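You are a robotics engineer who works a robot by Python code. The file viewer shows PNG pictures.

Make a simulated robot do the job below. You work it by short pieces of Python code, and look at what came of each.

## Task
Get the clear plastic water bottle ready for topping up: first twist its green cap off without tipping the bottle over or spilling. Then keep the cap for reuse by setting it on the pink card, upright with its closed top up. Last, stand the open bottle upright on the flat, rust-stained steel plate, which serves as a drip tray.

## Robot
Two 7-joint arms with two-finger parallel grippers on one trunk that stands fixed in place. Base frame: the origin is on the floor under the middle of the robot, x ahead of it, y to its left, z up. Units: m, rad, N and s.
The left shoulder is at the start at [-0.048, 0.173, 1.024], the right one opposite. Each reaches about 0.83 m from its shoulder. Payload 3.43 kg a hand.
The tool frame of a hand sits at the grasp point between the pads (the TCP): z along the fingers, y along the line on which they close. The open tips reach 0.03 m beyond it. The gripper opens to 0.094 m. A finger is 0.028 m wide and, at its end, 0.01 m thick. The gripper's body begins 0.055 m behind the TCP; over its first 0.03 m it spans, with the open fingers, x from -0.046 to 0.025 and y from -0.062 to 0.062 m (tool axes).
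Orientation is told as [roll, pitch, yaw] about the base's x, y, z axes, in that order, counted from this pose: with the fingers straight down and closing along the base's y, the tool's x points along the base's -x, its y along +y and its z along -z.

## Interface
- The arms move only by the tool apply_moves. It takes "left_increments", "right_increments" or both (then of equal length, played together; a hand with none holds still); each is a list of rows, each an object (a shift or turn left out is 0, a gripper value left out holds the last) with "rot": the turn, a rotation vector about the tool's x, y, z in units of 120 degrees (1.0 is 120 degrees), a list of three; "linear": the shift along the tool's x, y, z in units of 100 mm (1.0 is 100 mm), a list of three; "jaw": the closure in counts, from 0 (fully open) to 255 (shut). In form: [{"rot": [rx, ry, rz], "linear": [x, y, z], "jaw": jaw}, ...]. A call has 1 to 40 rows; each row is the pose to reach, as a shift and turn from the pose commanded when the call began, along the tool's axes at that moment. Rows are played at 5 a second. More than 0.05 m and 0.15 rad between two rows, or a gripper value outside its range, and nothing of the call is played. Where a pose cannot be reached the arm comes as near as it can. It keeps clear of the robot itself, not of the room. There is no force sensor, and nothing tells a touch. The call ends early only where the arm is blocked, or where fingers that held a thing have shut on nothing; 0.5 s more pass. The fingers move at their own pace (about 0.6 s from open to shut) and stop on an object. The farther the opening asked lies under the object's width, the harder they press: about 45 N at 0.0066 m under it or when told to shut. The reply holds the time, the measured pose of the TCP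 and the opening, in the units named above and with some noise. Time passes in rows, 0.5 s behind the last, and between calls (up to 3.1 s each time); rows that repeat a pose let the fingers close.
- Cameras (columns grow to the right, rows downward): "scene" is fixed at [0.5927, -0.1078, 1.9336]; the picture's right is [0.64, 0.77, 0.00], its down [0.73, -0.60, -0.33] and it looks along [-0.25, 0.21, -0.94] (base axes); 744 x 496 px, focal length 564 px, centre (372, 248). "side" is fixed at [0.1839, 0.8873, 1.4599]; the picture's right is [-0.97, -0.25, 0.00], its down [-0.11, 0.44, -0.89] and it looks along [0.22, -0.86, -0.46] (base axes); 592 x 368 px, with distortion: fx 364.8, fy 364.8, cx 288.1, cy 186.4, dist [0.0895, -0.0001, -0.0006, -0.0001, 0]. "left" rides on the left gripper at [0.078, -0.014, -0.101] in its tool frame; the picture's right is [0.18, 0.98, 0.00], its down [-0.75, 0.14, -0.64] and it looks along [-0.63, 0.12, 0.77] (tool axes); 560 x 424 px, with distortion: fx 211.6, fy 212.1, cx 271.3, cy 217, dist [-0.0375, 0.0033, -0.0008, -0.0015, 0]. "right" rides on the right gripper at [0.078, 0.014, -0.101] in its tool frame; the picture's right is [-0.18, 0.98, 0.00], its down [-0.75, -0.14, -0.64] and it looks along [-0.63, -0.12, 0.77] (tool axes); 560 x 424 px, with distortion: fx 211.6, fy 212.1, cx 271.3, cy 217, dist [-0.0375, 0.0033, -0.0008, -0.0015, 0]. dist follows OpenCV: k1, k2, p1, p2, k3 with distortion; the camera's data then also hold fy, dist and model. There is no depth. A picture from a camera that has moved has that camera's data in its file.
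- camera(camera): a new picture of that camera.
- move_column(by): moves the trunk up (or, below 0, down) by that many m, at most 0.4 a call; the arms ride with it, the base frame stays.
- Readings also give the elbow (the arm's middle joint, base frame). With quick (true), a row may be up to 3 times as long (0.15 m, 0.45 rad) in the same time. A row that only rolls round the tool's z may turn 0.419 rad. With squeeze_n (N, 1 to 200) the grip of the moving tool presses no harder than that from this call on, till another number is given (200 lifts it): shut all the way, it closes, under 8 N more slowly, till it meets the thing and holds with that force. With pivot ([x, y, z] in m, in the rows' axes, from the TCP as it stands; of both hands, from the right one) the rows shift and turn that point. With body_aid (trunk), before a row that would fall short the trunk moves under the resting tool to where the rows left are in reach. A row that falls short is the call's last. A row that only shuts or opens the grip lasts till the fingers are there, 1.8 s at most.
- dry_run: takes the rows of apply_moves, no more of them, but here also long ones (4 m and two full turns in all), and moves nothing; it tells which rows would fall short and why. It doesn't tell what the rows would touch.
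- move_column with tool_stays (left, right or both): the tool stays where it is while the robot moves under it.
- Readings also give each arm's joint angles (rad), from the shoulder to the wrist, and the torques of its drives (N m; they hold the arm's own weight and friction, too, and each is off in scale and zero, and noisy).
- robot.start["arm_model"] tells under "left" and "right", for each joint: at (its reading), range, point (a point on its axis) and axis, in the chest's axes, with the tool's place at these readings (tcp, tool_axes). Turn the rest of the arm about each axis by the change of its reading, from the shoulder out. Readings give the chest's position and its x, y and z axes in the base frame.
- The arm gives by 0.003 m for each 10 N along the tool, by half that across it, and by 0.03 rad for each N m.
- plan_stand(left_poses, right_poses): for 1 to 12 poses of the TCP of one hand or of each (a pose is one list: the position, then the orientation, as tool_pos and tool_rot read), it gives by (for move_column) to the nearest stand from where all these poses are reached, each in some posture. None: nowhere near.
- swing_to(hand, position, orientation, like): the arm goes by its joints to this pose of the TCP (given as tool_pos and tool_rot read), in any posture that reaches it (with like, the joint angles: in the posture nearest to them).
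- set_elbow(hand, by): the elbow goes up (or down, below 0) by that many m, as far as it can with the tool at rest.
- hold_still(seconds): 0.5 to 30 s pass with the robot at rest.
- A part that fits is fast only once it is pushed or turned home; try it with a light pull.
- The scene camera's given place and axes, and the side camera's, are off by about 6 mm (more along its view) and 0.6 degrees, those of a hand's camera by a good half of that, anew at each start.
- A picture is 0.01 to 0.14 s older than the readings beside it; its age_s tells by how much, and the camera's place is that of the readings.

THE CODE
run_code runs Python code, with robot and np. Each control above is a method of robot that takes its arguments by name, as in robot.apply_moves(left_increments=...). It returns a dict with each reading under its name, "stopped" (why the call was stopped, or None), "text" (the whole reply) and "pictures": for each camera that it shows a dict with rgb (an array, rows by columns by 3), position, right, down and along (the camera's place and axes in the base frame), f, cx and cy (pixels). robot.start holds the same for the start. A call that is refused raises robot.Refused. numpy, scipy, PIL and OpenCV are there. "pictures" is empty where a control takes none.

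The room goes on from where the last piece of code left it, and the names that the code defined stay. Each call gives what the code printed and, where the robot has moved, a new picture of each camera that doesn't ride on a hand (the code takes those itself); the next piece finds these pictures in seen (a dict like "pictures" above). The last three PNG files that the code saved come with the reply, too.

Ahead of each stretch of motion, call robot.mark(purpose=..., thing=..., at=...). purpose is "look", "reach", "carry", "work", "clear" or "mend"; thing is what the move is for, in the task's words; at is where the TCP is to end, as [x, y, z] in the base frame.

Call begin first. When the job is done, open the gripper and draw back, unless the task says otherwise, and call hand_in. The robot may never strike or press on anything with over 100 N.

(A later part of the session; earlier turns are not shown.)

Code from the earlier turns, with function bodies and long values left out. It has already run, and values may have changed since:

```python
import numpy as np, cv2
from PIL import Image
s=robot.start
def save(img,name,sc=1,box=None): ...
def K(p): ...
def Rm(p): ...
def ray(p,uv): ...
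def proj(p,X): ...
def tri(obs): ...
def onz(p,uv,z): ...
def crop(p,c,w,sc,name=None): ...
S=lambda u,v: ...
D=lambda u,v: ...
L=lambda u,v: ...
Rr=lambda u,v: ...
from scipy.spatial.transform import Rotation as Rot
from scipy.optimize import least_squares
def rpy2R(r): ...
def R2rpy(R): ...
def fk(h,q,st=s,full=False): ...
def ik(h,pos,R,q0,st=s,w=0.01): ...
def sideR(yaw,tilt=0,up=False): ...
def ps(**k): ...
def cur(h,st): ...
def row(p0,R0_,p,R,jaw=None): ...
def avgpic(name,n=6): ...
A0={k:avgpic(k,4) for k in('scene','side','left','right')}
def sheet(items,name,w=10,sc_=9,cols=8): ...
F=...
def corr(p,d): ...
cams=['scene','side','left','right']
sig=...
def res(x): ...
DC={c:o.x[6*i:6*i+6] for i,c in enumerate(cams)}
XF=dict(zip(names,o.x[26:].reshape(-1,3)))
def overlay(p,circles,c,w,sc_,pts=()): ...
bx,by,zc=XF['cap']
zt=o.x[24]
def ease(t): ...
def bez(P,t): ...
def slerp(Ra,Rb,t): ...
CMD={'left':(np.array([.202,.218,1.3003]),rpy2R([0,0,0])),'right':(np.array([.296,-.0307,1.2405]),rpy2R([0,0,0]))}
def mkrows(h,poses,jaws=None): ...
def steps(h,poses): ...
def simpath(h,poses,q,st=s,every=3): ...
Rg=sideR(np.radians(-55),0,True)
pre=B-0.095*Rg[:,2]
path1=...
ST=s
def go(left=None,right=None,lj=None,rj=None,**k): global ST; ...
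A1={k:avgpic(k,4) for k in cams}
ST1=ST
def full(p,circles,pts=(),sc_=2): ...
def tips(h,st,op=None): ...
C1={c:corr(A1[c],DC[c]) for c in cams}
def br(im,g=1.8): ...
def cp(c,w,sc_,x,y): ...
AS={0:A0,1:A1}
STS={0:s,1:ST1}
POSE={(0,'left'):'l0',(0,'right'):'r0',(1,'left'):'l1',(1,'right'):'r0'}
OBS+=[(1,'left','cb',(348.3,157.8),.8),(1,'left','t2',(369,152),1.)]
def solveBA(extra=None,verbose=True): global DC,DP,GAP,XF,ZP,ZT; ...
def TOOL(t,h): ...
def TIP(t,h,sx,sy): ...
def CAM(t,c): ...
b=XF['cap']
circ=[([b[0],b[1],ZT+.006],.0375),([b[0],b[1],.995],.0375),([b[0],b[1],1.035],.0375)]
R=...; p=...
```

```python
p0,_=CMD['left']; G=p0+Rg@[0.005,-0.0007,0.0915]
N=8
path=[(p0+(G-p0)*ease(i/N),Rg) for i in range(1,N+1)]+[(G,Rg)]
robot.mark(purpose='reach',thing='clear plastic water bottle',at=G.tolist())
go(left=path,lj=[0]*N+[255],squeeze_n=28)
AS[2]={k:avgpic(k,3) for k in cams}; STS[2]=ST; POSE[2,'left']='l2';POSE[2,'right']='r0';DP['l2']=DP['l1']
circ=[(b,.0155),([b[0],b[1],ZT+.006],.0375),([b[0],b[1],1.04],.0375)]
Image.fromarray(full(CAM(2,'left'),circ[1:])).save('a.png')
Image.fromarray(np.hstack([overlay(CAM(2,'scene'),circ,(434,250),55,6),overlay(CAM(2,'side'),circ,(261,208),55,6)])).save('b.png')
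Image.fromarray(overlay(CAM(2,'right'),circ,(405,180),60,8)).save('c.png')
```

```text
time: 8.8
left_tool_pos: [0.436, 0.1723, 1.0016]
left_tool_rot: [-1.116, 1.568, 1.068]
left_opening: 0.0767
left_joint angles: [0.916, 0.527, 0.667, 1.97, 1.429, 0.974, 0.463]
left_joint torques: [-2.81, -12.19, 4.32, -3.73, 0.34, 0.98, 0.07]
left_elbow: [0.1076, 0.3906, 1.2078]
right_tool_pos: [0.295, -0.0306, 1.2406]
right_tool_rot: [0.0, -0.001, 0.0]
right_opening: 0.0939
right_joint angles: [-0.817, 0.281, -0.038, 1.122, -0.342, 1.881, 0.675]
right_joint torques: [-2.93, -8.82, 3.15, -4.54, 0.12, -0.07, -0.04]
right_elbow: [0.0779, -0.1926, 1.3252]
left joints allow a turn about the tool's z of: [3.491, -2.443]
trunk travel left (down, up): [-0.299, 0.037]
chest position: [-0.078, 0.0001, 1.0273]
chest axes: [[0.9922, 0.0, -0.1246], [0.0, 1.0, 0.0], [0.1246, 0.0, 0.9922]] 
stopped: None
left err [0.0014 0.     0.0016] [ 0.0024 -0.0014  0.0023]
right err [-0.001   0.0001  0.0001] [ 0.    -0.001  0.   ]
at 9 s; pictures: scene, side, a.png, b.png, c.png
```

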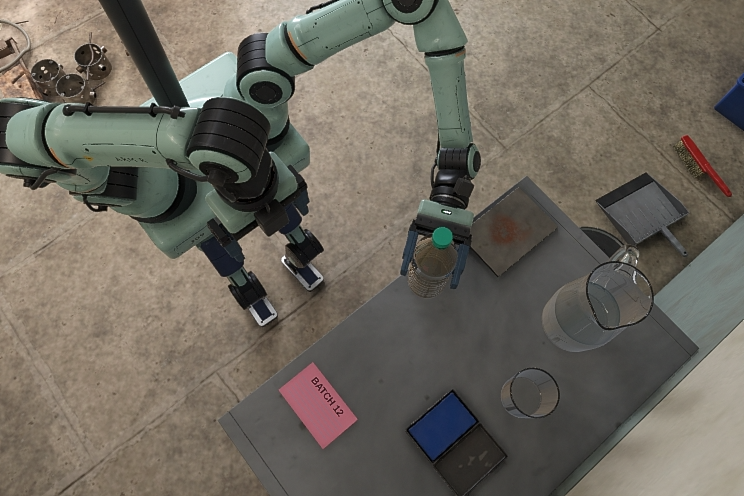

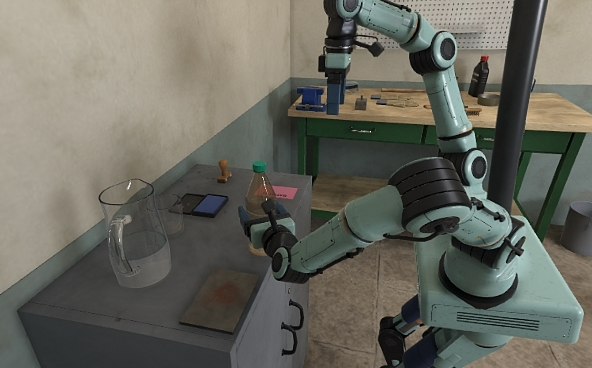

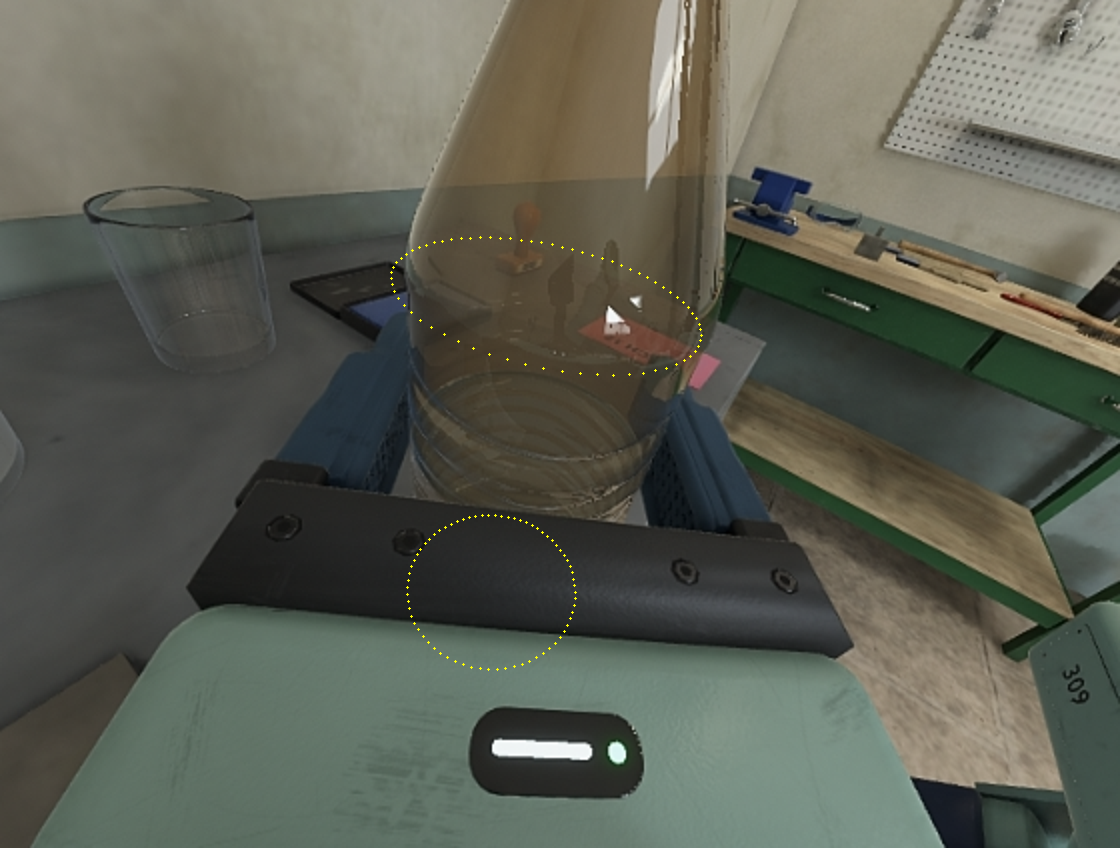

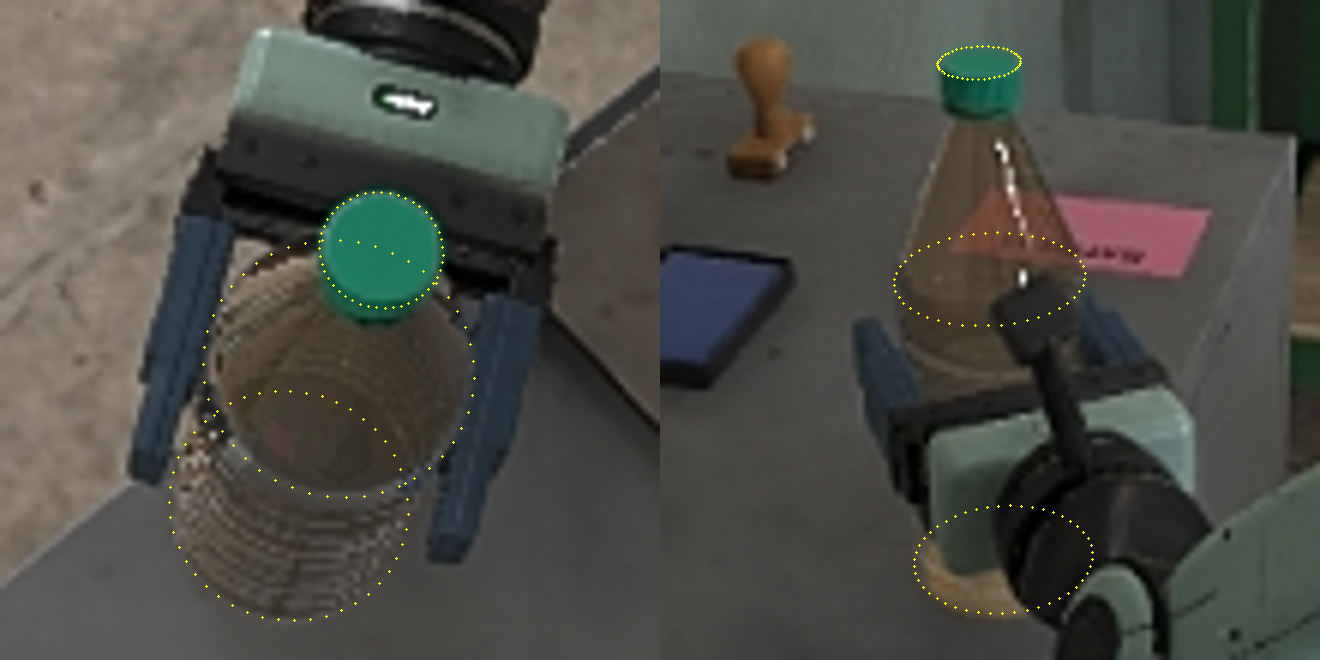

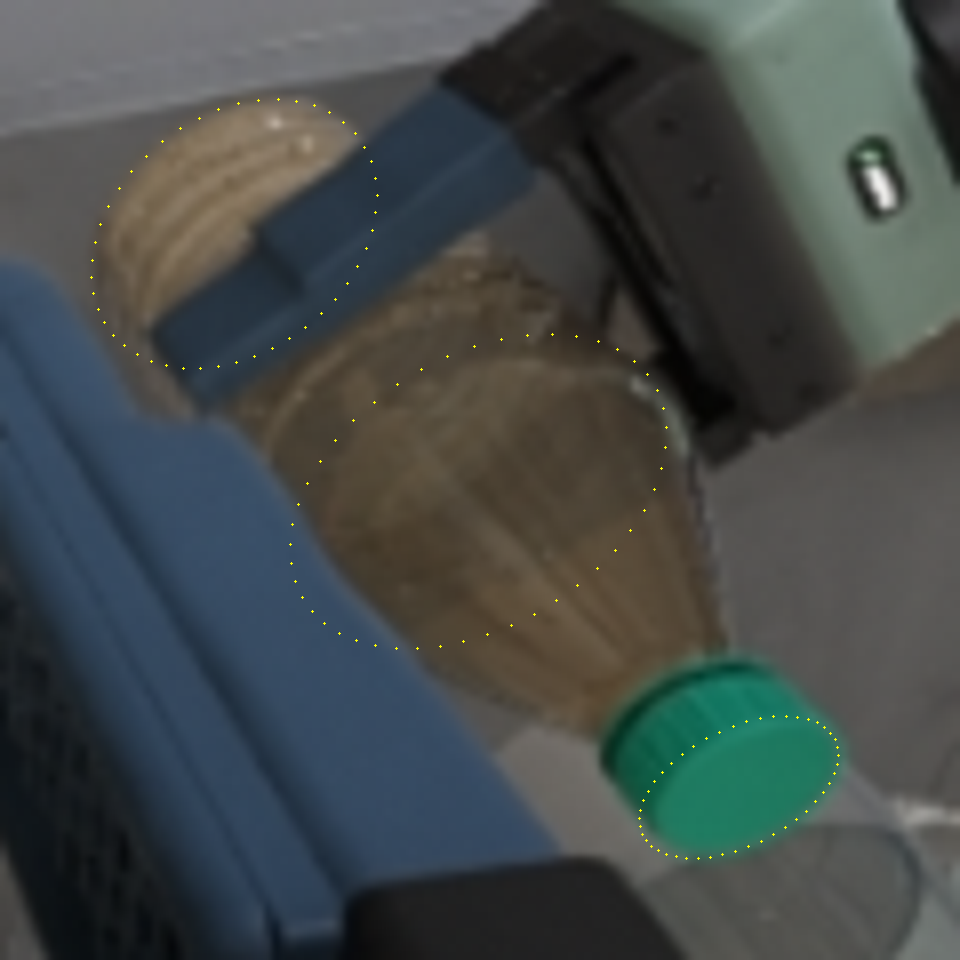

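```python
p,R=cur('left',ST);print(R.T@(AS[2]['left']['position']-p),R.T@AS[2]['left']['along'],fk('left',ST['left_joint angles'],ST)[0],G)
W=np.array([.335,.025,1.012]);Rw=sideR(np.radians(-62),0,True)
N=18
pl=[(bez([G,G+[0,0,.035],W+[.03,.045,.006],W],ease(i/N)),slerp(Rg,Rw,ease((i-3)/(N-3)))) for i in range(1,N+1)]
capW=W+[0,0,b[2]-G[2]]
H=capW+[0,0,.055]; y0=np.radians(-122)
r0=CMD['right'][0]
def trap(t,a=.25):
    t=np.clip(t,0,1);v=1/(1-a)
    return v*t*t/(2*a) if t<a else (1-v*(1-t)**2/(2*a) if t>1-a else v*(t-a/2))
pr=[(r0+(H-r0)*ease(i/N),rpy2R([0,0,y0*trap(i/N,.18)])) for i in range(1,N+1)]
print(steps('left',pl),steps('right',pr),capW)
q=simpath('right',pr,ST['right_joint angles'],ST,6)
lat=[(capW+[0,0,.018],rpy2R([0,0,y0+np.radians(a)])) for a in (0,80,160,240,300,320)]+[(capW+[0,0,.05],rpy2R([0,0,y0+np.radians(320)])),([.43,-.10,1.1],rpy2R([0,0,np.radians(180)])),([.48,-.125,.93],rpy2R([0,0,np.radians(170)]))]
simpath('right',lat,q,ST,1)
print(robot.dry_run(left_increments=mkrows('left',pl+[pl[-1]]*len(lat)),right_increments=mkrows('right',pr+lat))['text'])
```

```text
[ 0.0758 -0.0131 -0.1013] [-0.6311  0.1185  0.7666] [0.4358 0.1719 1.0013] [0.4346 0.1723 1.    ]
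(np.float64(0.020129005845632503), 0.012770560922493589) (np.float64(0.006903515555837693), 0.14426163193991098) [0.335  0.025  1.1443]
0 [ 0.296 -0.03   1.24 ] [-0.82  0.28 -0.04  1.12 -0.34  1.88  0.7 ] 0.0 elb [ 0.08 -0.19  1.32] wr [ 0.3  -0.03  1.45]
6 [ 0.309 -0.012  1.227] [-0.89  0.34 -0.15  1.1  -0.3   1.84  1.44] 0.0 elb [ 0.08 -0.17  1.32] wr [ 0.31 -0.01  1.43]
12 [0.328 0.015 1.207] [-0.96  0.44 -0.29  1.05 -0.23  1.79  2.27] 0.0 elb [ 0.09 -0.14  1.31] wr [0.33 0.02 1.41]
17 [0.335 0.025 1.199] [-1.    0.48 -0.37  1.02 -0.19  1.77  2.73] 0.0 elb [ 0.1  -0.13  1.31] wr [0.33 0.02 1.4 ]
0 [0.335 0.025 1.162] [-1.    0.45 -0.38  1.2  -0.2   1.63  2.75] 0.0 elb [ 0.09 -0.14  1.31] wr [0.33 0.02 1.37]
1 [0.335 0.025 1.162] [-0.85  0.43 -0.14  1.2  -0.29  1.65  1.43] 0.0 elb [ 0.1  -0.15  1.31] wr [0.34 0.03 1.37]
2 [0.335 0.025 1.162] [-0.7   0.43  0.09  1.2  -0.37  1.67  0.09] 0.0 elb [ 0.11 -0.17  1.3 ] wr [0.33 0.03 1.37]
3 [0.335 0.025 1.162] [-0.55  0.44  0.32  1.2  -0.46  1.7  -1.24] 0.0 elb [ 0.12 -0.18  1.3 ] wr [0.33 0.03 1.37]
4 [0.335 0.025 1.162] [-0.44  0.46  0.5   1.2  -0.53  1.72 -2.24] 0.0 elb [ 0.13 -0.18  1.29] wr [0.33 0.02 1.37]
5 [0.335 0.025 1.162] [-0.4   0.47  0.57  1.2  -0.56  1.74 -2.57] 0.0 elb [ 0.14 -0.19  1.29] wr [0.33 0.02 1.37]
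6 [0.335 0.025 1.194] [-0.46  0.5   0.57  1.05 -0.58  1.85 -2.59] 0.0 elb [ 0.14 -0.17  1.29] wr [0.33 0.02 1.4 ]
Traceback (most recent call last):
  File "code13", line 16, in <module>
    simpath('right',lat,q,ST,1)
    ~~~~~~~^^^^^^^^^^^^^^^^^^^^
  File "code8", line 20, in simpath
    J=fk(h,q,st,True)[2]; print(i,p.round(3),q.round(2),round(e,3),'elb',J[3].round(2),'wr',J[5].round(2))
                                  ^^^^^^^
AttributeError: 'list' object has no attribute 'round'. Did you mean: 'count'?
at 9 s; pictures: none, as the robot has not moved
```

```python
lat=[(np.array(p),R) for p,R in lat]
simpath('right',lat[-3:],[-0.46,0.5,0.57,1.05,-0.58,1.85,-2.59],ST,1)
print(robot.dry_run(left_increments=mkrows('left',pl+[pl[-1]]*len(lat)),right_increments=mkrows('right',pr+lat))['text'])
for i in range(4):
    pic=robot.camera(camera='left')['pictures']['left'];print(pic['position'],pic['along'])
```

```text
0 [0.335 0.025 1.194] [-0.46  0.5   0.57  1.05 -0.58  1.85 -2.59] 0.0 elb [ 0.14 -0.17  1.29] wr [0.33 0.02 1.4 ]
1 [ 0.43 -0.1   1.1 ] [-0.13  0.5   0.44  1.15 -0.57  1.61 -2.63] 0.0 elb [ 0.16 -0.23  1.26] wr [ 0.43 -0.1   1.31]
2 [ 0.48  -0.125  0.93 ] [-0.    0.71  0.34  1.27 -0.63  1.23 -2.5 ] 0.0 elb [ 0.21 -0.24  1.21] wr [ 0.48 -0.13  1.14]
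every row is in reach
[0.3883 0.2625 1.0776] [ 0.3451 -0.6936 -0.6323]
[0.3883 0.2625 1.0776] [ 0.3451 -0.6936 -0.6323]
[0.3883 0.2625 1.0776] [ 0.3451 -0.6936 -0.6323]
[0.3883 0.2625 1.0776] [ 0.3451 -0.6936 -0.6323]
at 9 s; pictures: scene, side
```

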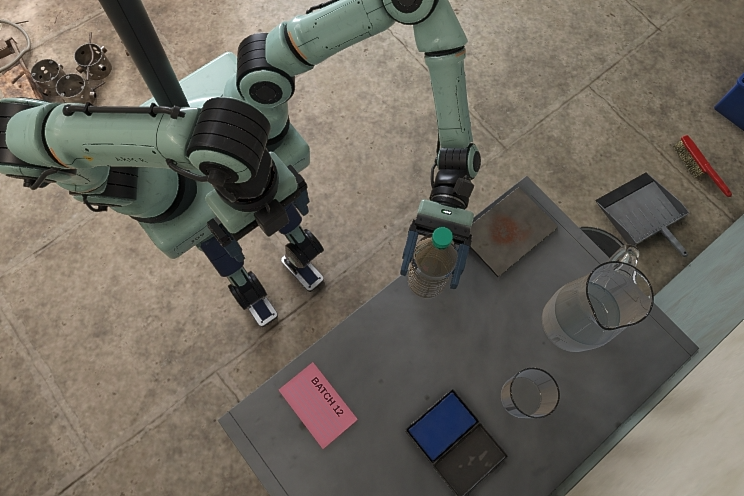

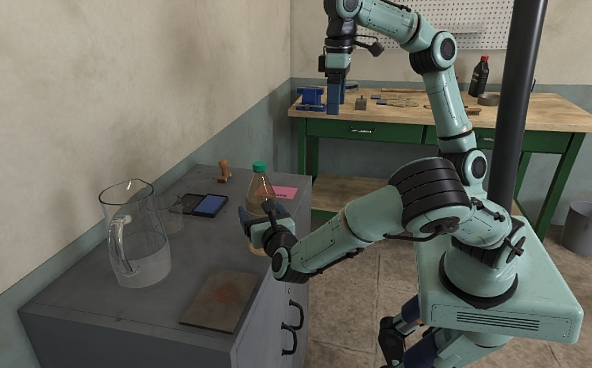

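```python
robot.mark(purpose='carry',thing='clear plastic water bottle',at=W.tolist())
go(left=pl,right=pr,rj=[int(100*ease(i/N)) for i in range(1,N+1)])
def snap(t,lp,rp,n=3):
    AS[t]={k:avgpic(k,n) for k in cams}; STS[t]=ST; POSE[t,'left']=lp;POSE[t,'right']=rp
    for k in(lp,rp): DP.setdefault(k,np.zeros(6))
snap(3,'l3','r3')
MOUNT={}
for h,sg in(('left',-1),('right',1)):
    Ms=np.mean([Rm(AS[t][h])@cur(h,STS[t])[1] for t in(0,1,2,3)],0);u,_,vt=np.linalg.svd(Ms)
    MOUNT[h]=(np.array([.078,.014*sg,-.101]),u@vt)
def CAM(t,c):
    q=dict(AS[t][c])
    if c in MOUNT:
        p,R=TOOL(t,c); q['position']=p+R@MOUNT[c][0]; q['right'],q['down'],q['along']=MOUNT[c][1]@R.T
    return corr(q,DC[c])
o=solveBA()
p2,R2=TOOL(2,'left');capL=R2.T@(XF['cap']-p2);p3,R3=TOOL(3,'left');cap3=p3+R3@capL;print('capL',capL,'cap3',cap3)
def alltips(t,h): return [TIP(t,h,a,c) for a in(1,-1) for c in (1,-1)]
circ=[(cap3,.0155),(cap3-[0,0,.014],.0155)]
Image.fromarray(full(CAM(3,'right'),circ,alltips(3,'right')+alltips(3,'left')+list(XF.values()))).save('a.png')
def ov(t,c,X,w,sc_,circ=(),pts=()): 
    C=CAM(t,c); cc=np.round(proj(C,X)[0]).astype(int); print(t,c,'crop',tuple(cc),w,sc_); return overlay(C,circ,cc,w,sc_,pts)
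Image.fromarray(np.hstack([ov(3,'side',cap3,40,9,circ,alltips(3,'right')),ov(3,'scene',cap3,40,9,circ,alltips(3,'right'))])).save('b.png')
Image.fromarray(ov(3,'right',cap3,40,12,circ)).save('c.png')
```

```text
time: 12.9
left_tool_pos: [0.3337, 0.0246, 1.0124]
left_tool_rot: [2.329, 1.571, -1.893]
left_opening: 0.076
left_joint angles: [0.799, 0.449, 0.812, 2.417, 1.833, 0.881, 0.017]
left_joint torques: [-3.11, -10.58, 5.56, -3.26, -0.11, 2.05, 0.02]
left_elbow: [0.1093, 0.3617, 1.2332]
right_tool_pos: [0.3357, 0.0245, 1.1994]
right_tool_rot: [-0.002, 0.0, -2.129]
right_opening: 0.057
right_joint angles: [-0.988, 0.483, -0.36, 1.021, -0.192, 1.775, 2.735]
right_joint torques: [-3.76, -10.58, 2.33, -5.03, 0.06, -0.1, -0.11]
right_elbow: [0.0993, -0.1319, 1.3088]
left joints allow a turn about the tool's z of: [2.967, -4.189]
right joints allow a turn about the tool's z of: [0.349, -6.109]
trunk travel left (down, up): [-0.299, 0.037]
chest position: [-0.0778, 0.0001, 1.0273]
chest axes: [[0.9922, 0.0, -0.1248], [0.0, 1.0, 0.0], [0.1248, 0.0, 0.9922]] 
stopped: None
left err [-0.0013 -0.0004  0.0004] [ 0.0002 -0.0001  0.0017]
right err [ 0.0007 -0.0005  0.0001] [0.0011 0.0017 0.0003]
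cost 30.38483031986783 85 ZT,ZP,GAP [0.8991 0.9045 0.0025] [0.0018 0.0017 0.0006]
{'scene': array([ 0.0032,  0.0009,  0.0073, -0.0016, -0.0083,  0.0086]), 'side': array([ 0.0024, -0.0023, -0.0008,  0.0013,  0.0025, -0.0091]), 'left': array([ 0.0025,  0.0001, -0.0023,  0.003 ,  0.0005, -0.0017]), 'right': array([ 0.0048, -0.0001,  0.0007,  0.0007, -0.0006, -0.0022])}
{'l0': array([ 0.0002, -0.0008,  0.0001, -0.0002,  0.0001, -0.0005]), 'l1': array([ 0.0001,  0.0008, -0.0009,  0.001 ,  0.0003, -0.0003]), 'l2': array([-0., -0.,  0.,  0., -0., -0.]), 'l3': array([ 0.,  0., -0., -0.,  0., -0.]), 'r0': array([-0.0002, -0.0001,  0.0008,  0.0005, -0.0005, -0.002 ]), 'r3': array([-0., -0., -0.,  0., -0., -0.])}
{'ca': array([ 0.4215, -0.0874,  0.8997]), 'cap': array([0.435 , 0.1725, 1.1327]), 'cb': array([ 0.4215, -0.1639,  0.8996]), 'cc': array([ 0.5503, -0.1644,  0.8997]), 'cd': array([ 0.5501, -0.0871,  0.8996]), 'pa': array([0.4078, 0.4401, 0.9045]), 'pb': array([0.4075, 0.2807, 0.9045]), 'pc': array([0.5171, 0.2821, 0.9045]), 'pd': array([0.5179, 0.4389, 0.9045]), 't1': array([0.3985, 0.4757, 0.899 ]), 't2': array([ 0.3977, -0.2759,  0.8987]), 't3': array([0.8475, 0.4739, 0.8988])}
[]
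capL [ 0.1311  0.0003 -0.0009] cap3 [0.333  0.0252 1.1435]
3 side crop (np.int64(316), np.int64(140)) 40 9
3 scene crop (np.int64(322), np.int64(242)) 40 9
3 right crop (np.int64(263), np.int64(169)) 40 12
at 13 s; pictures: scene, side, a.png, b.png, c.png
```

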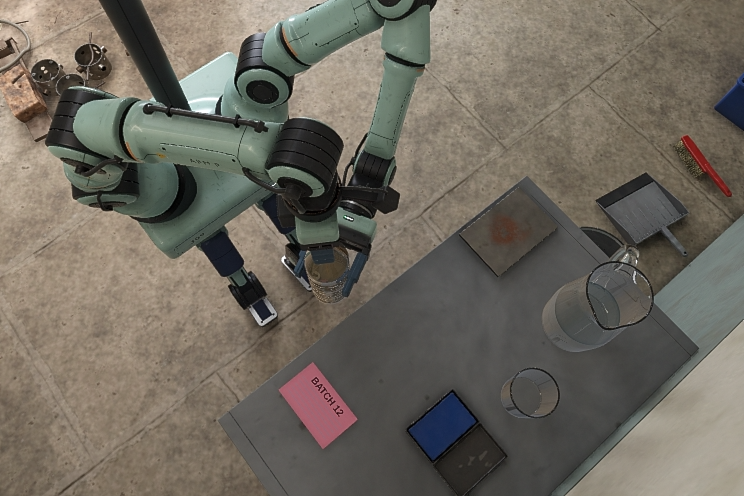

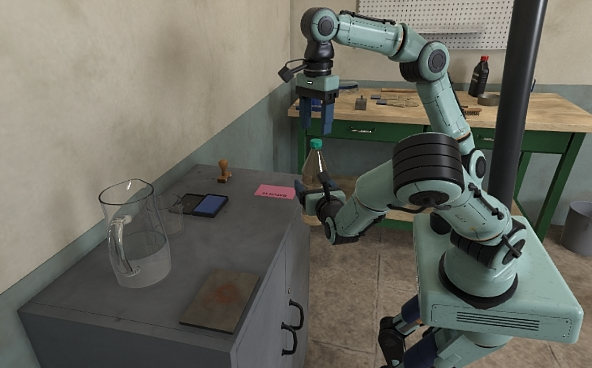

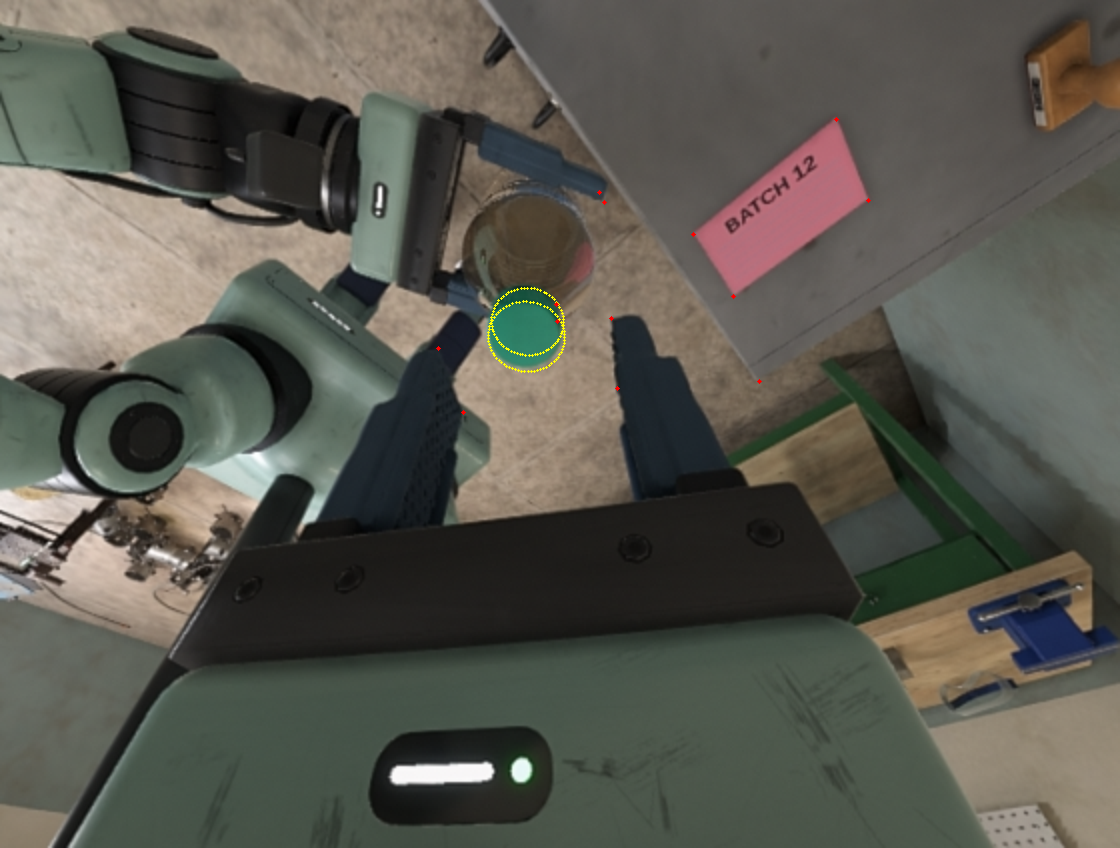

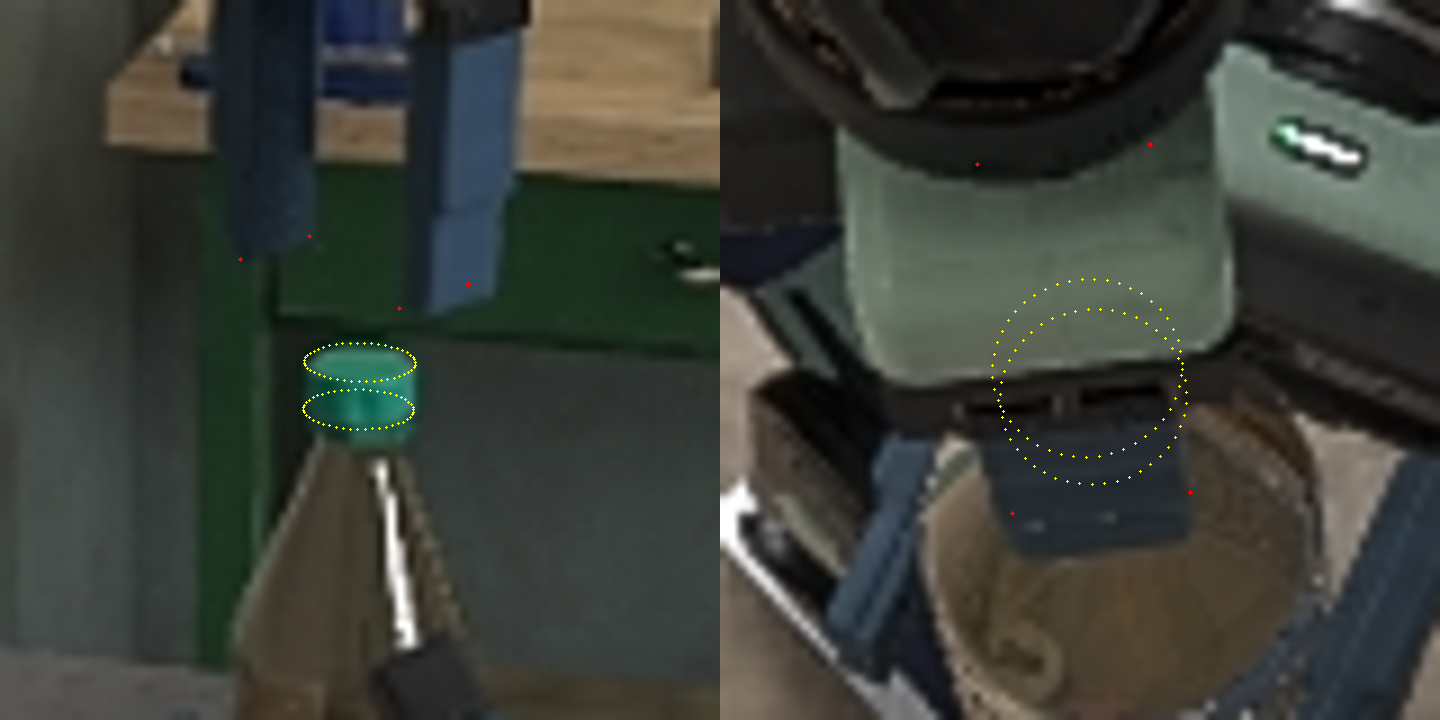

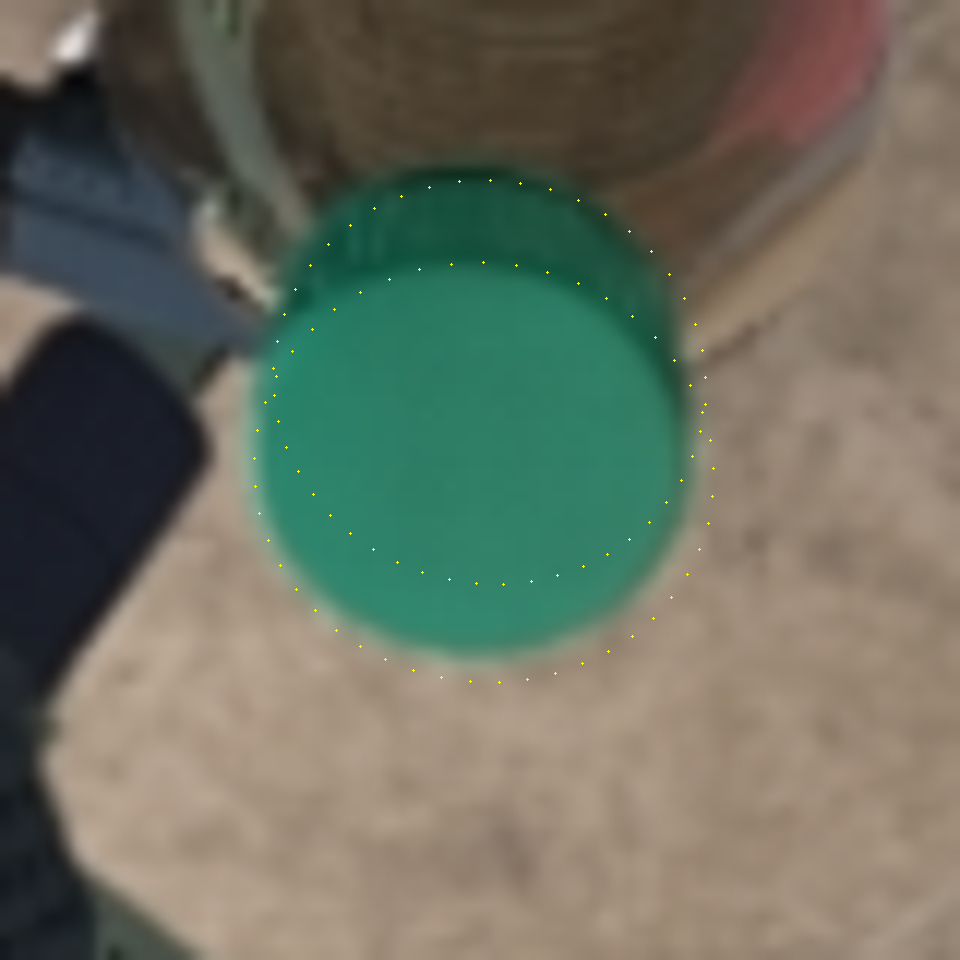

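```python
def cardcorners(p,C):
    # subpixel edges of the pink card
    im=p['rgb'].astype(float); f=im[...,0]-im[...,1]
    from scipy.ndimage import map_coordinates as mc
    ks=['ca','cb','cc','cd'];lines=[]
    for i in range(4):
        Pa,Pb=XF[ks[i]],XF[ks[(i+1)%4]]; uv=proj(C,np.array([Pa+(Pb-Pa)*t for t in np.linspace(.12,.88,20)]))
        d=uv[-1]-uv[0];n=np.array([-d[1],d[0]])/np.linalg.norm(d);pts=[]
        for u in uv:
            tt=np.linspace(-4,4,81);v=mc(f,[u[1]+tt*n[1],u[0]+tt*n[0]],order=1)
            if abs(v[0]-v[-1])<25: continue
            k=np.argmin(abs(v-(v[:5].mean()+v[-5:].mean())/2));pts.append(onz(C,u+tt[k]*n,ZT)[:2])
        pts=np.array(pts);m=pts.mean(0);nn=np.linalg.svd(pts-m)[2][1];lines.append((nn,nn@m))
    return {ks[i]:tuple(proj(C,np.r_[np.linalg.solve([lines[i][0],lines[i-1][0]],[lines[i][1],lines[i-1][1]]),ZT])[0]) for i in range(4)}
for t,c in((3,'right'),(3,'side'),(0,'right'),(0,'scene')):
    cc=cardcorners(AS[t][c],CAM(t,c)); print(t,c,{k:np.array(v)-proj(CAM(t,c),XF[k])[0] for k,v in cc.items()})
    OBS=[ob for ob in OBS if not(ob[0]==t and ob[1]==c and ob[2] in cc)]+[(t,c,k,v,.3) for k,v in cc.items()]
XF['cap3']=cap3
OBS+=[(3,'right','cap3',cp((263,169),40,12,472,461),.25),(3,'side','cap3',cp((316,140),40,9,363,366),.35),
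(3,'side',('right',1,-1),cp((316,140),40,9,403,307),.5),(3,'side',('right',-1,1),cp((316,140),40,9,313,236),.5),(3,'side',('right',1,1),cp((316,140),40,9,245,259),.6)]
print([proj(CAM(3,'side'),TIP(3,*ob[2]))[0]-ob[3] for ob in OBS[-3:]])
def extra():
    p2,R2=TOOL(2,'left');p3,R3=TOOL(3,'left')
    return (R2.T@(XF['cap']-p2)-R3.T@(XF['cap3']-p3))/.001
o=solveBA(extra)
p,R=TOOL(3,'right');print('cap from right tool',XF['cap3']-p,R.T@(XF['cap3']-p))
capR=cur('right',ST)[0]+XF['cap3']-p;print(capR)
c0=XF['cap']
Image.fromarray(ov(0,'right',c0,22,20,[(c0,.015),(c0-[0,0,.013],.015),(c0-[0,0,.018],.014)])).save('a.png')
Image.fromarray(np.hstack([AS[2]['left']['rgb'],AS[3]['left']['rgb']])).save('b.png')
```

```text
3 right {'ca': array([-0.1734, -0.8768]), 'cb': array([ 0.0753, -0.4194]), 'cc': array([-0.2388, -0.8229]), 'cd': array([-0.3082, -0.9015])}
3 side {'ca': array([0.7068, 0.3641]), 'cb': array([-2.2937, -0.5171]), 'cc': array([-0.1585, -0.1732]), 'cd': array([-0.9318, -0.0664])}
0 right {'ca': array([0.1055, 0.2015]), 'cb': array([-0.5505,  0.1225]), 'cc': array([-0.2115,  0.4716]), 'cd': array([0.2254, 0.3663])}
0 scene {'ca': array([-0.2061, -0.1732]), 'cb': array([-0.4088,  0.1306]), 'cc': array([-0.0751, -0.3038]), 'cd': array([ 0.0028, -0.1871])}
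[array([-0.3933,  0.1036]), array([-0.4126,  0.0366]), array([-0.5001, -0.0251])]
cost 58.67304229582337 111 ZT,ZP,GAP [0.899  0.9044 0.0023] [0.0016 0.0016 0.0006]
{'scene': array([ 0.0038,  0.0016,  0.0079, -0.002 , -0.008 ,  0.0102]), 'side': array([ 0.    , -0.0031, -0.0014,  0.0023, -0.0002, -0.0076]), 'left': array([ 0.0025,  0.0001, -0.0019,  0.0031,  0.0004, -0.0013]), 'right': array([ 0.0045, -0.0001,  0.001 ,  0.0002, -0.0026, -0.0023])}
{'l0': array([ 0.0002, -0.0007,  0.0001, -0.0002,  0.0001, -0.    ]), 'l1': array([ 0.0002,  0.0009, -0.0011,  0.001 ,  0.0003, -0.    ]), 'l2': array([ 0.0004, -0.0002,  0.0003,  0.0001,  0.0002, -0.    ]), 'l3': array([-0.0004,  0.0002, -0.0003, -0.0001, -0.0002,  0.    ]), 'r0': array([-0.    ,  0.    ,  0.0006, -0.0001, -0.0004, -0.0024]), 'r3': array([-0.0008, -0.0004,  0.0004, -0.0006, -0.0009,  0.0011])}
{'ca': array([ 0.4215, -0.0869,  0.8995]), 'cap': array([0.4352, 0.1728, 1.1324]), 'cap3': array([0.3323, 0.026 , 1.1425]), 'cb': array([ 0.4226, -0.1642,  0.8996]), 'cc': array([ 0.5508, -0.1639,  0.8996]), 'cd': array([ 0.5506, -0.0863,  0.8995]), 'pa': array([0.4077, 0.4405, 0.9044]), 'pb': array([0.4074, 0.281 , 0.9044]), 'pc': array([0.5171, 0.2824, 0.9044]), 'pd': array([0.5178, 0.4393, 0.9044]), 't1': array([0.3984, 0.4761, 0.8989]), 't2': array([ 0.3982, -0.2754,  0.8985]), 't3': array([0.8468, 0.4744, 0.8987])}
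[((3, 'side', 'ca'), array([-3.383 , -1.2433])), ((3, 'side', 'cb'), array([5.6608, 1.0962]))]
cap from right tool [-0.0026  0.0019 -0.0572] [ 0.0003 -0.0032  0.0572]
[0.3331 0.0264 1.1422]
0 right crop (np.int64(437), np.int64(218)) 22 20
at 13 s; pictures: a.png, b.png
```

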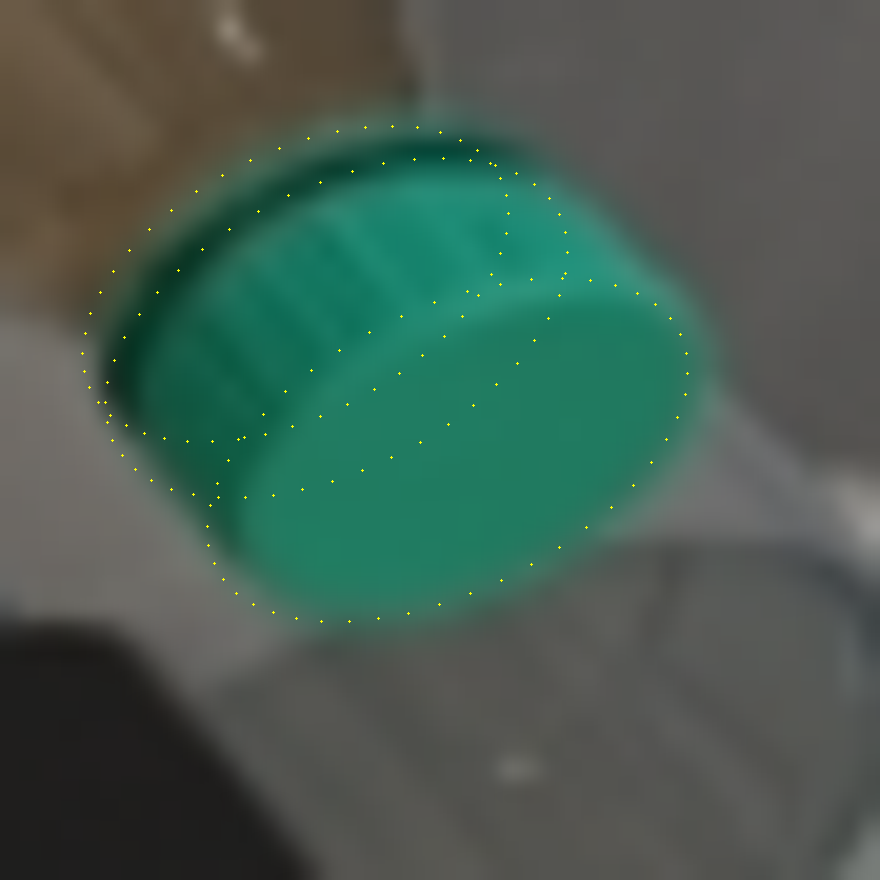

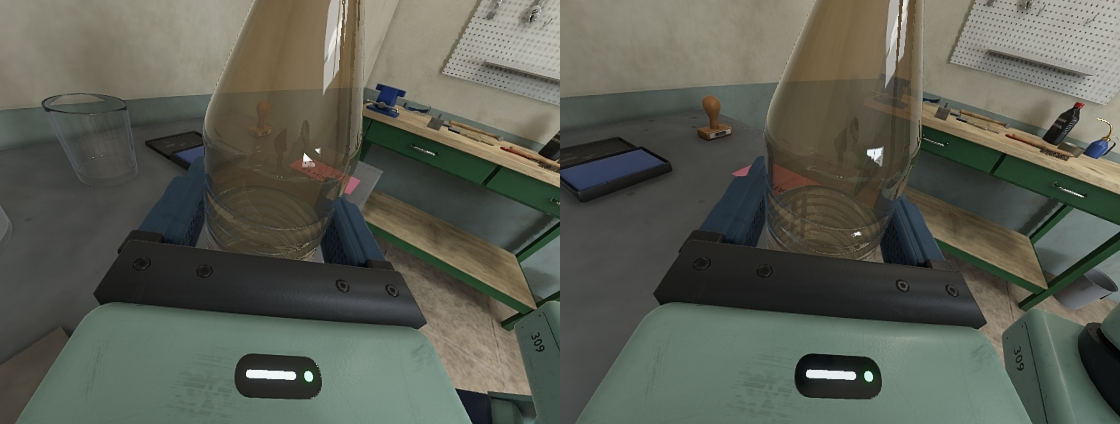

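```python
OBS=[ob for ob in OBS if not(ob[0]==3 and ob[1]=='side' and ob[2] in('ca','cb'))]
o=solveBA(extra,False)
p,R=TOOL(3,'right');d=XF['cap3']-p;print(d,XF['cap3'],ZT,ZP)
capR=(cur('right',ST)[0]+CMD['right'][0])/2+d;print(capR)
assert np.linalg.norm(capR-[.3328,.0264,1.1422])<.002
GC=capR+[0,0,.018]; r0,Rr0=CMD['right'];N=6
pr=[(r0+(GC-r0)*np.array([ease(i/4),ease(i/4),ease(i/N)]),Rr0) for i in range(1,N+1)]+[(GC,Rr0)]
robot.mark(purpose='reach',thing='green cap',at=GC.tolist())
go(right=pr,rj=[100]*N+[255])
snap(4,'l4','r4');DP['l4']=DP['l3'];DP['r4']=DP['r3']
c3=XF['cap3'];circ=[(c3,.015),(c3-[0,0,.013],.015)]
Image.fromarray(br(np.hstack([ov(4,'side',c3,36,10,circ,alltips(4,'right')),ov(4,'right',c3,45,8,circ,alltips(4,'right'))]),1.5)).save('a.png')
Image.fromarray(np.hstack([AS[3]['left']['rgb'],AS[4]['left']['rgb']])).save('b.png')
```

```text
[-0.0026  0.0019 -0.0572] [0.3324 0.026  1.1425] 0.8989666149621534 0.904450259883973
[0.3328 0.0267 1.1421]
time: 15.4
left_tool_pos: [0.3339, 0.0248, 1.0124]
left_tool_rot: [2.39, 1.569, -1.834]
left_opening: 0.076
left_joint angles: [0.799, 0.449, 0.81, 2.417, 1.831, 0.883, 0.017]
left_joint torques: [-3.29, -10.27, 5.57, -2.88, 0.0, 2.05, -0.07]
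left_elbow: [0.1121, 0.3629, 1.2351]
right_tool_pos: [0.3323, 0.027, 1.1594]
right_tool_rot: [-0.002, -0.002, -2.129]
right_opening: 0.0283
right_joint angles: [-0.995, 0.443, -0.363, 1.215, -0.201, 1.625, 2.761]
right_joint torques: [-3.66, -10.23, 2.49, -5.32, 0.11, -0.15, 0.01]
right_elbow: [0.0905, -0.1412, 1.3148]
right joints allow a turn about the tool's z of: [0.349, -6.109]
trunk travel left (down, up): [-0.299, 0.037]
chest position: [-0.0778, 0.0001, 1.0273]
chest axes: [[0.9922, 0.0, -0.1248], [0.0, 1.0, 0.0], [0.1248, 0.0, 0.9922]] 
stopped: None
left err [-0.0011 -0.0002  0.0004] [-0.0017  0.0005 -0.0003]
right err [-0.0005  0.0003 -0.0007] [-0.0006  0.0028  0.0003]
4 side crop (np.int64(316), np.int64(140)) 36 10
4 right crop (np.int64(266), np.int64(194)) 45 8
at 15 s; pictures: scene, side, a.png, b.png
```

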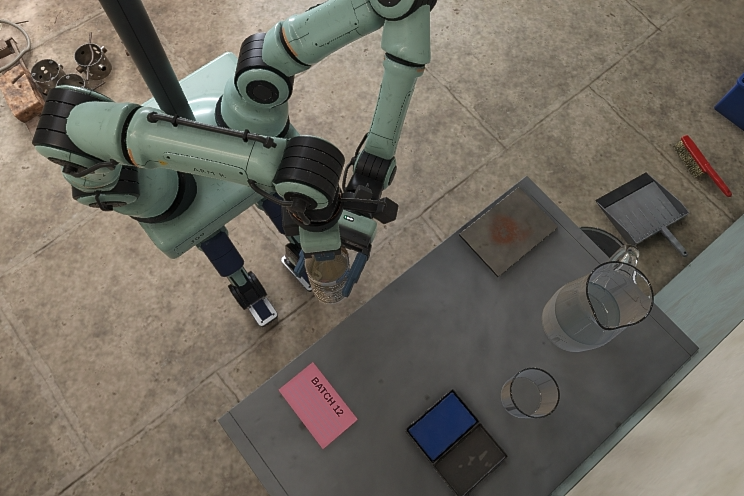

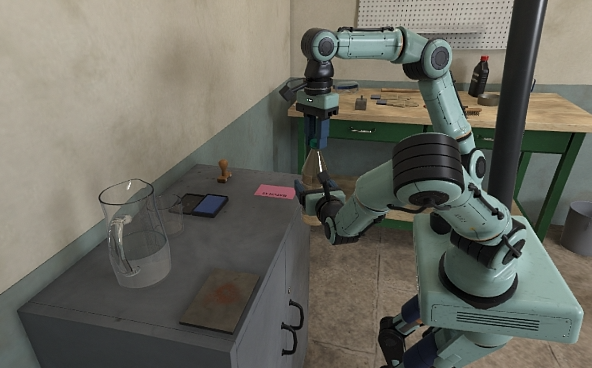

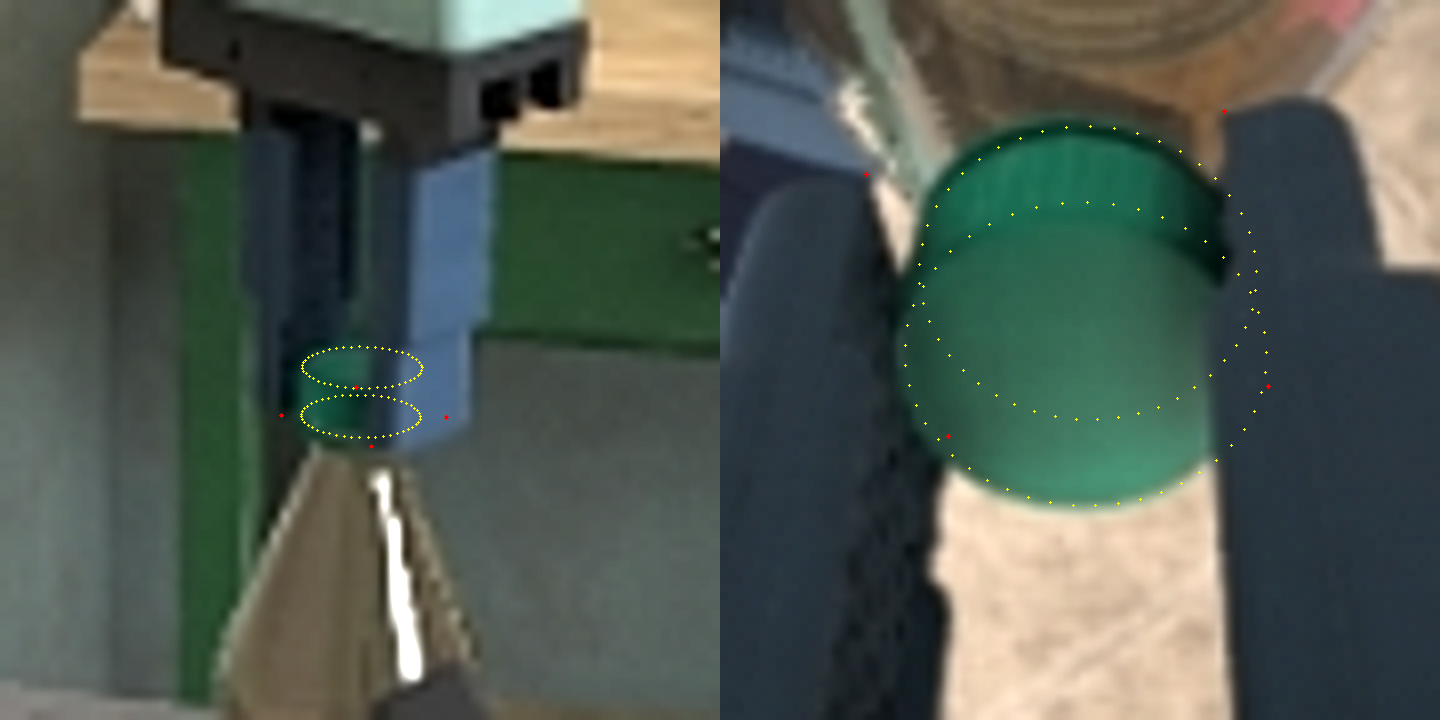

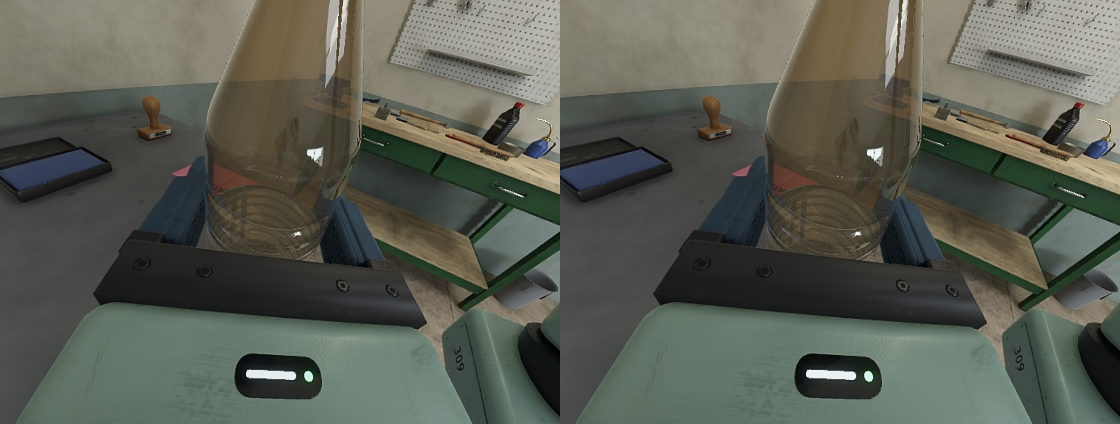

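```python
PITCH=.003
def capPose(a): return (GC+[0,0,PITCH*a/(2*np.pi)],rpy2R([0,0,y0+a]))
N=12; a1=np.radians(85)
pr=[capPose(a1*trap(i/N,.13)) for i in range(1,N+1)];print(steps('right',pr))
robot.mark(purpose='work',thing='green cap',at=pr[-1][0].tolist())
go(right=pr)
snap(5,'l5','r5');DP['l5']=DP['l3'];DP['r5']=DP['r3']
Image.fromarray(br(np.hstack([crop(AS[t]['right'],(266,194),45,8) for t in(4,5)]),1.5)).save('a.png')
Image.fromarray(br(np.hstack([crop(AS[t]['left'],(280,140),130,3) for t in(4,5)]),1.5)).save('b.png')
Image.fromarray(br(np.hstack([crop(AS[t]['side'],(316,160),50,7) for t in(4,5)]),1.5)).save('c.png')
```

```text
(np.float64(6.784802043435789e-05), 0.14210056170451937)
time: 18.4
left_tool_pos: [0.3342, 0.0249, 1.0122]
left_tool_rot: [-2.069, 1.568, -0.015]
left_opening: 0.076
left_joint angles: [0.799, 0.45, 0.81, 2.412, 1.817, 0.881, 0.024]
left_joint torques: [-3.37, -10.17, 5.72, -3.87, 0.03, 2.35, 0.18]
left_elbow: [0.1095, 0.3631, 1.2341]
right_tool_pos: [0.3333, 0.0268, 1.1617]
right_tool_rot: [0.003, -0.002, -0.64]
right_opening: 0.0283
right_joint angles: [-0.831, 0.422, -0.101, 1.218, -0.302, 1.641, 1.353]
right_joint torques: [-3.46, -10.28, 2.72, -4.71, 0.18, 0.03, -0.02]
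right_elbow: [0.1021, -0.1567, 1.3092]
right joints allow a turn about the tool's z of: [1.745, -4.538]
trunk travel left (down, up): [-0.299, 0.037]
chest position: [-0.0778, 0.0001, 1.0273]
chest axes: [[0.9922, 0.0, -0.1248], [0.0, 1.0, 0.0], [0.1248, 0.0, 0.9922]] 
stopped: None
left err [-0.0008 -0.0001  0.0002] [-0.     -0.0028 -0.0055]
right err [0.0005 0.0001 0.0009] [ 0.0012 -0.0034  0.0058]
at 18 s; pictures: scene, side, a.png, b.png, c.png
```

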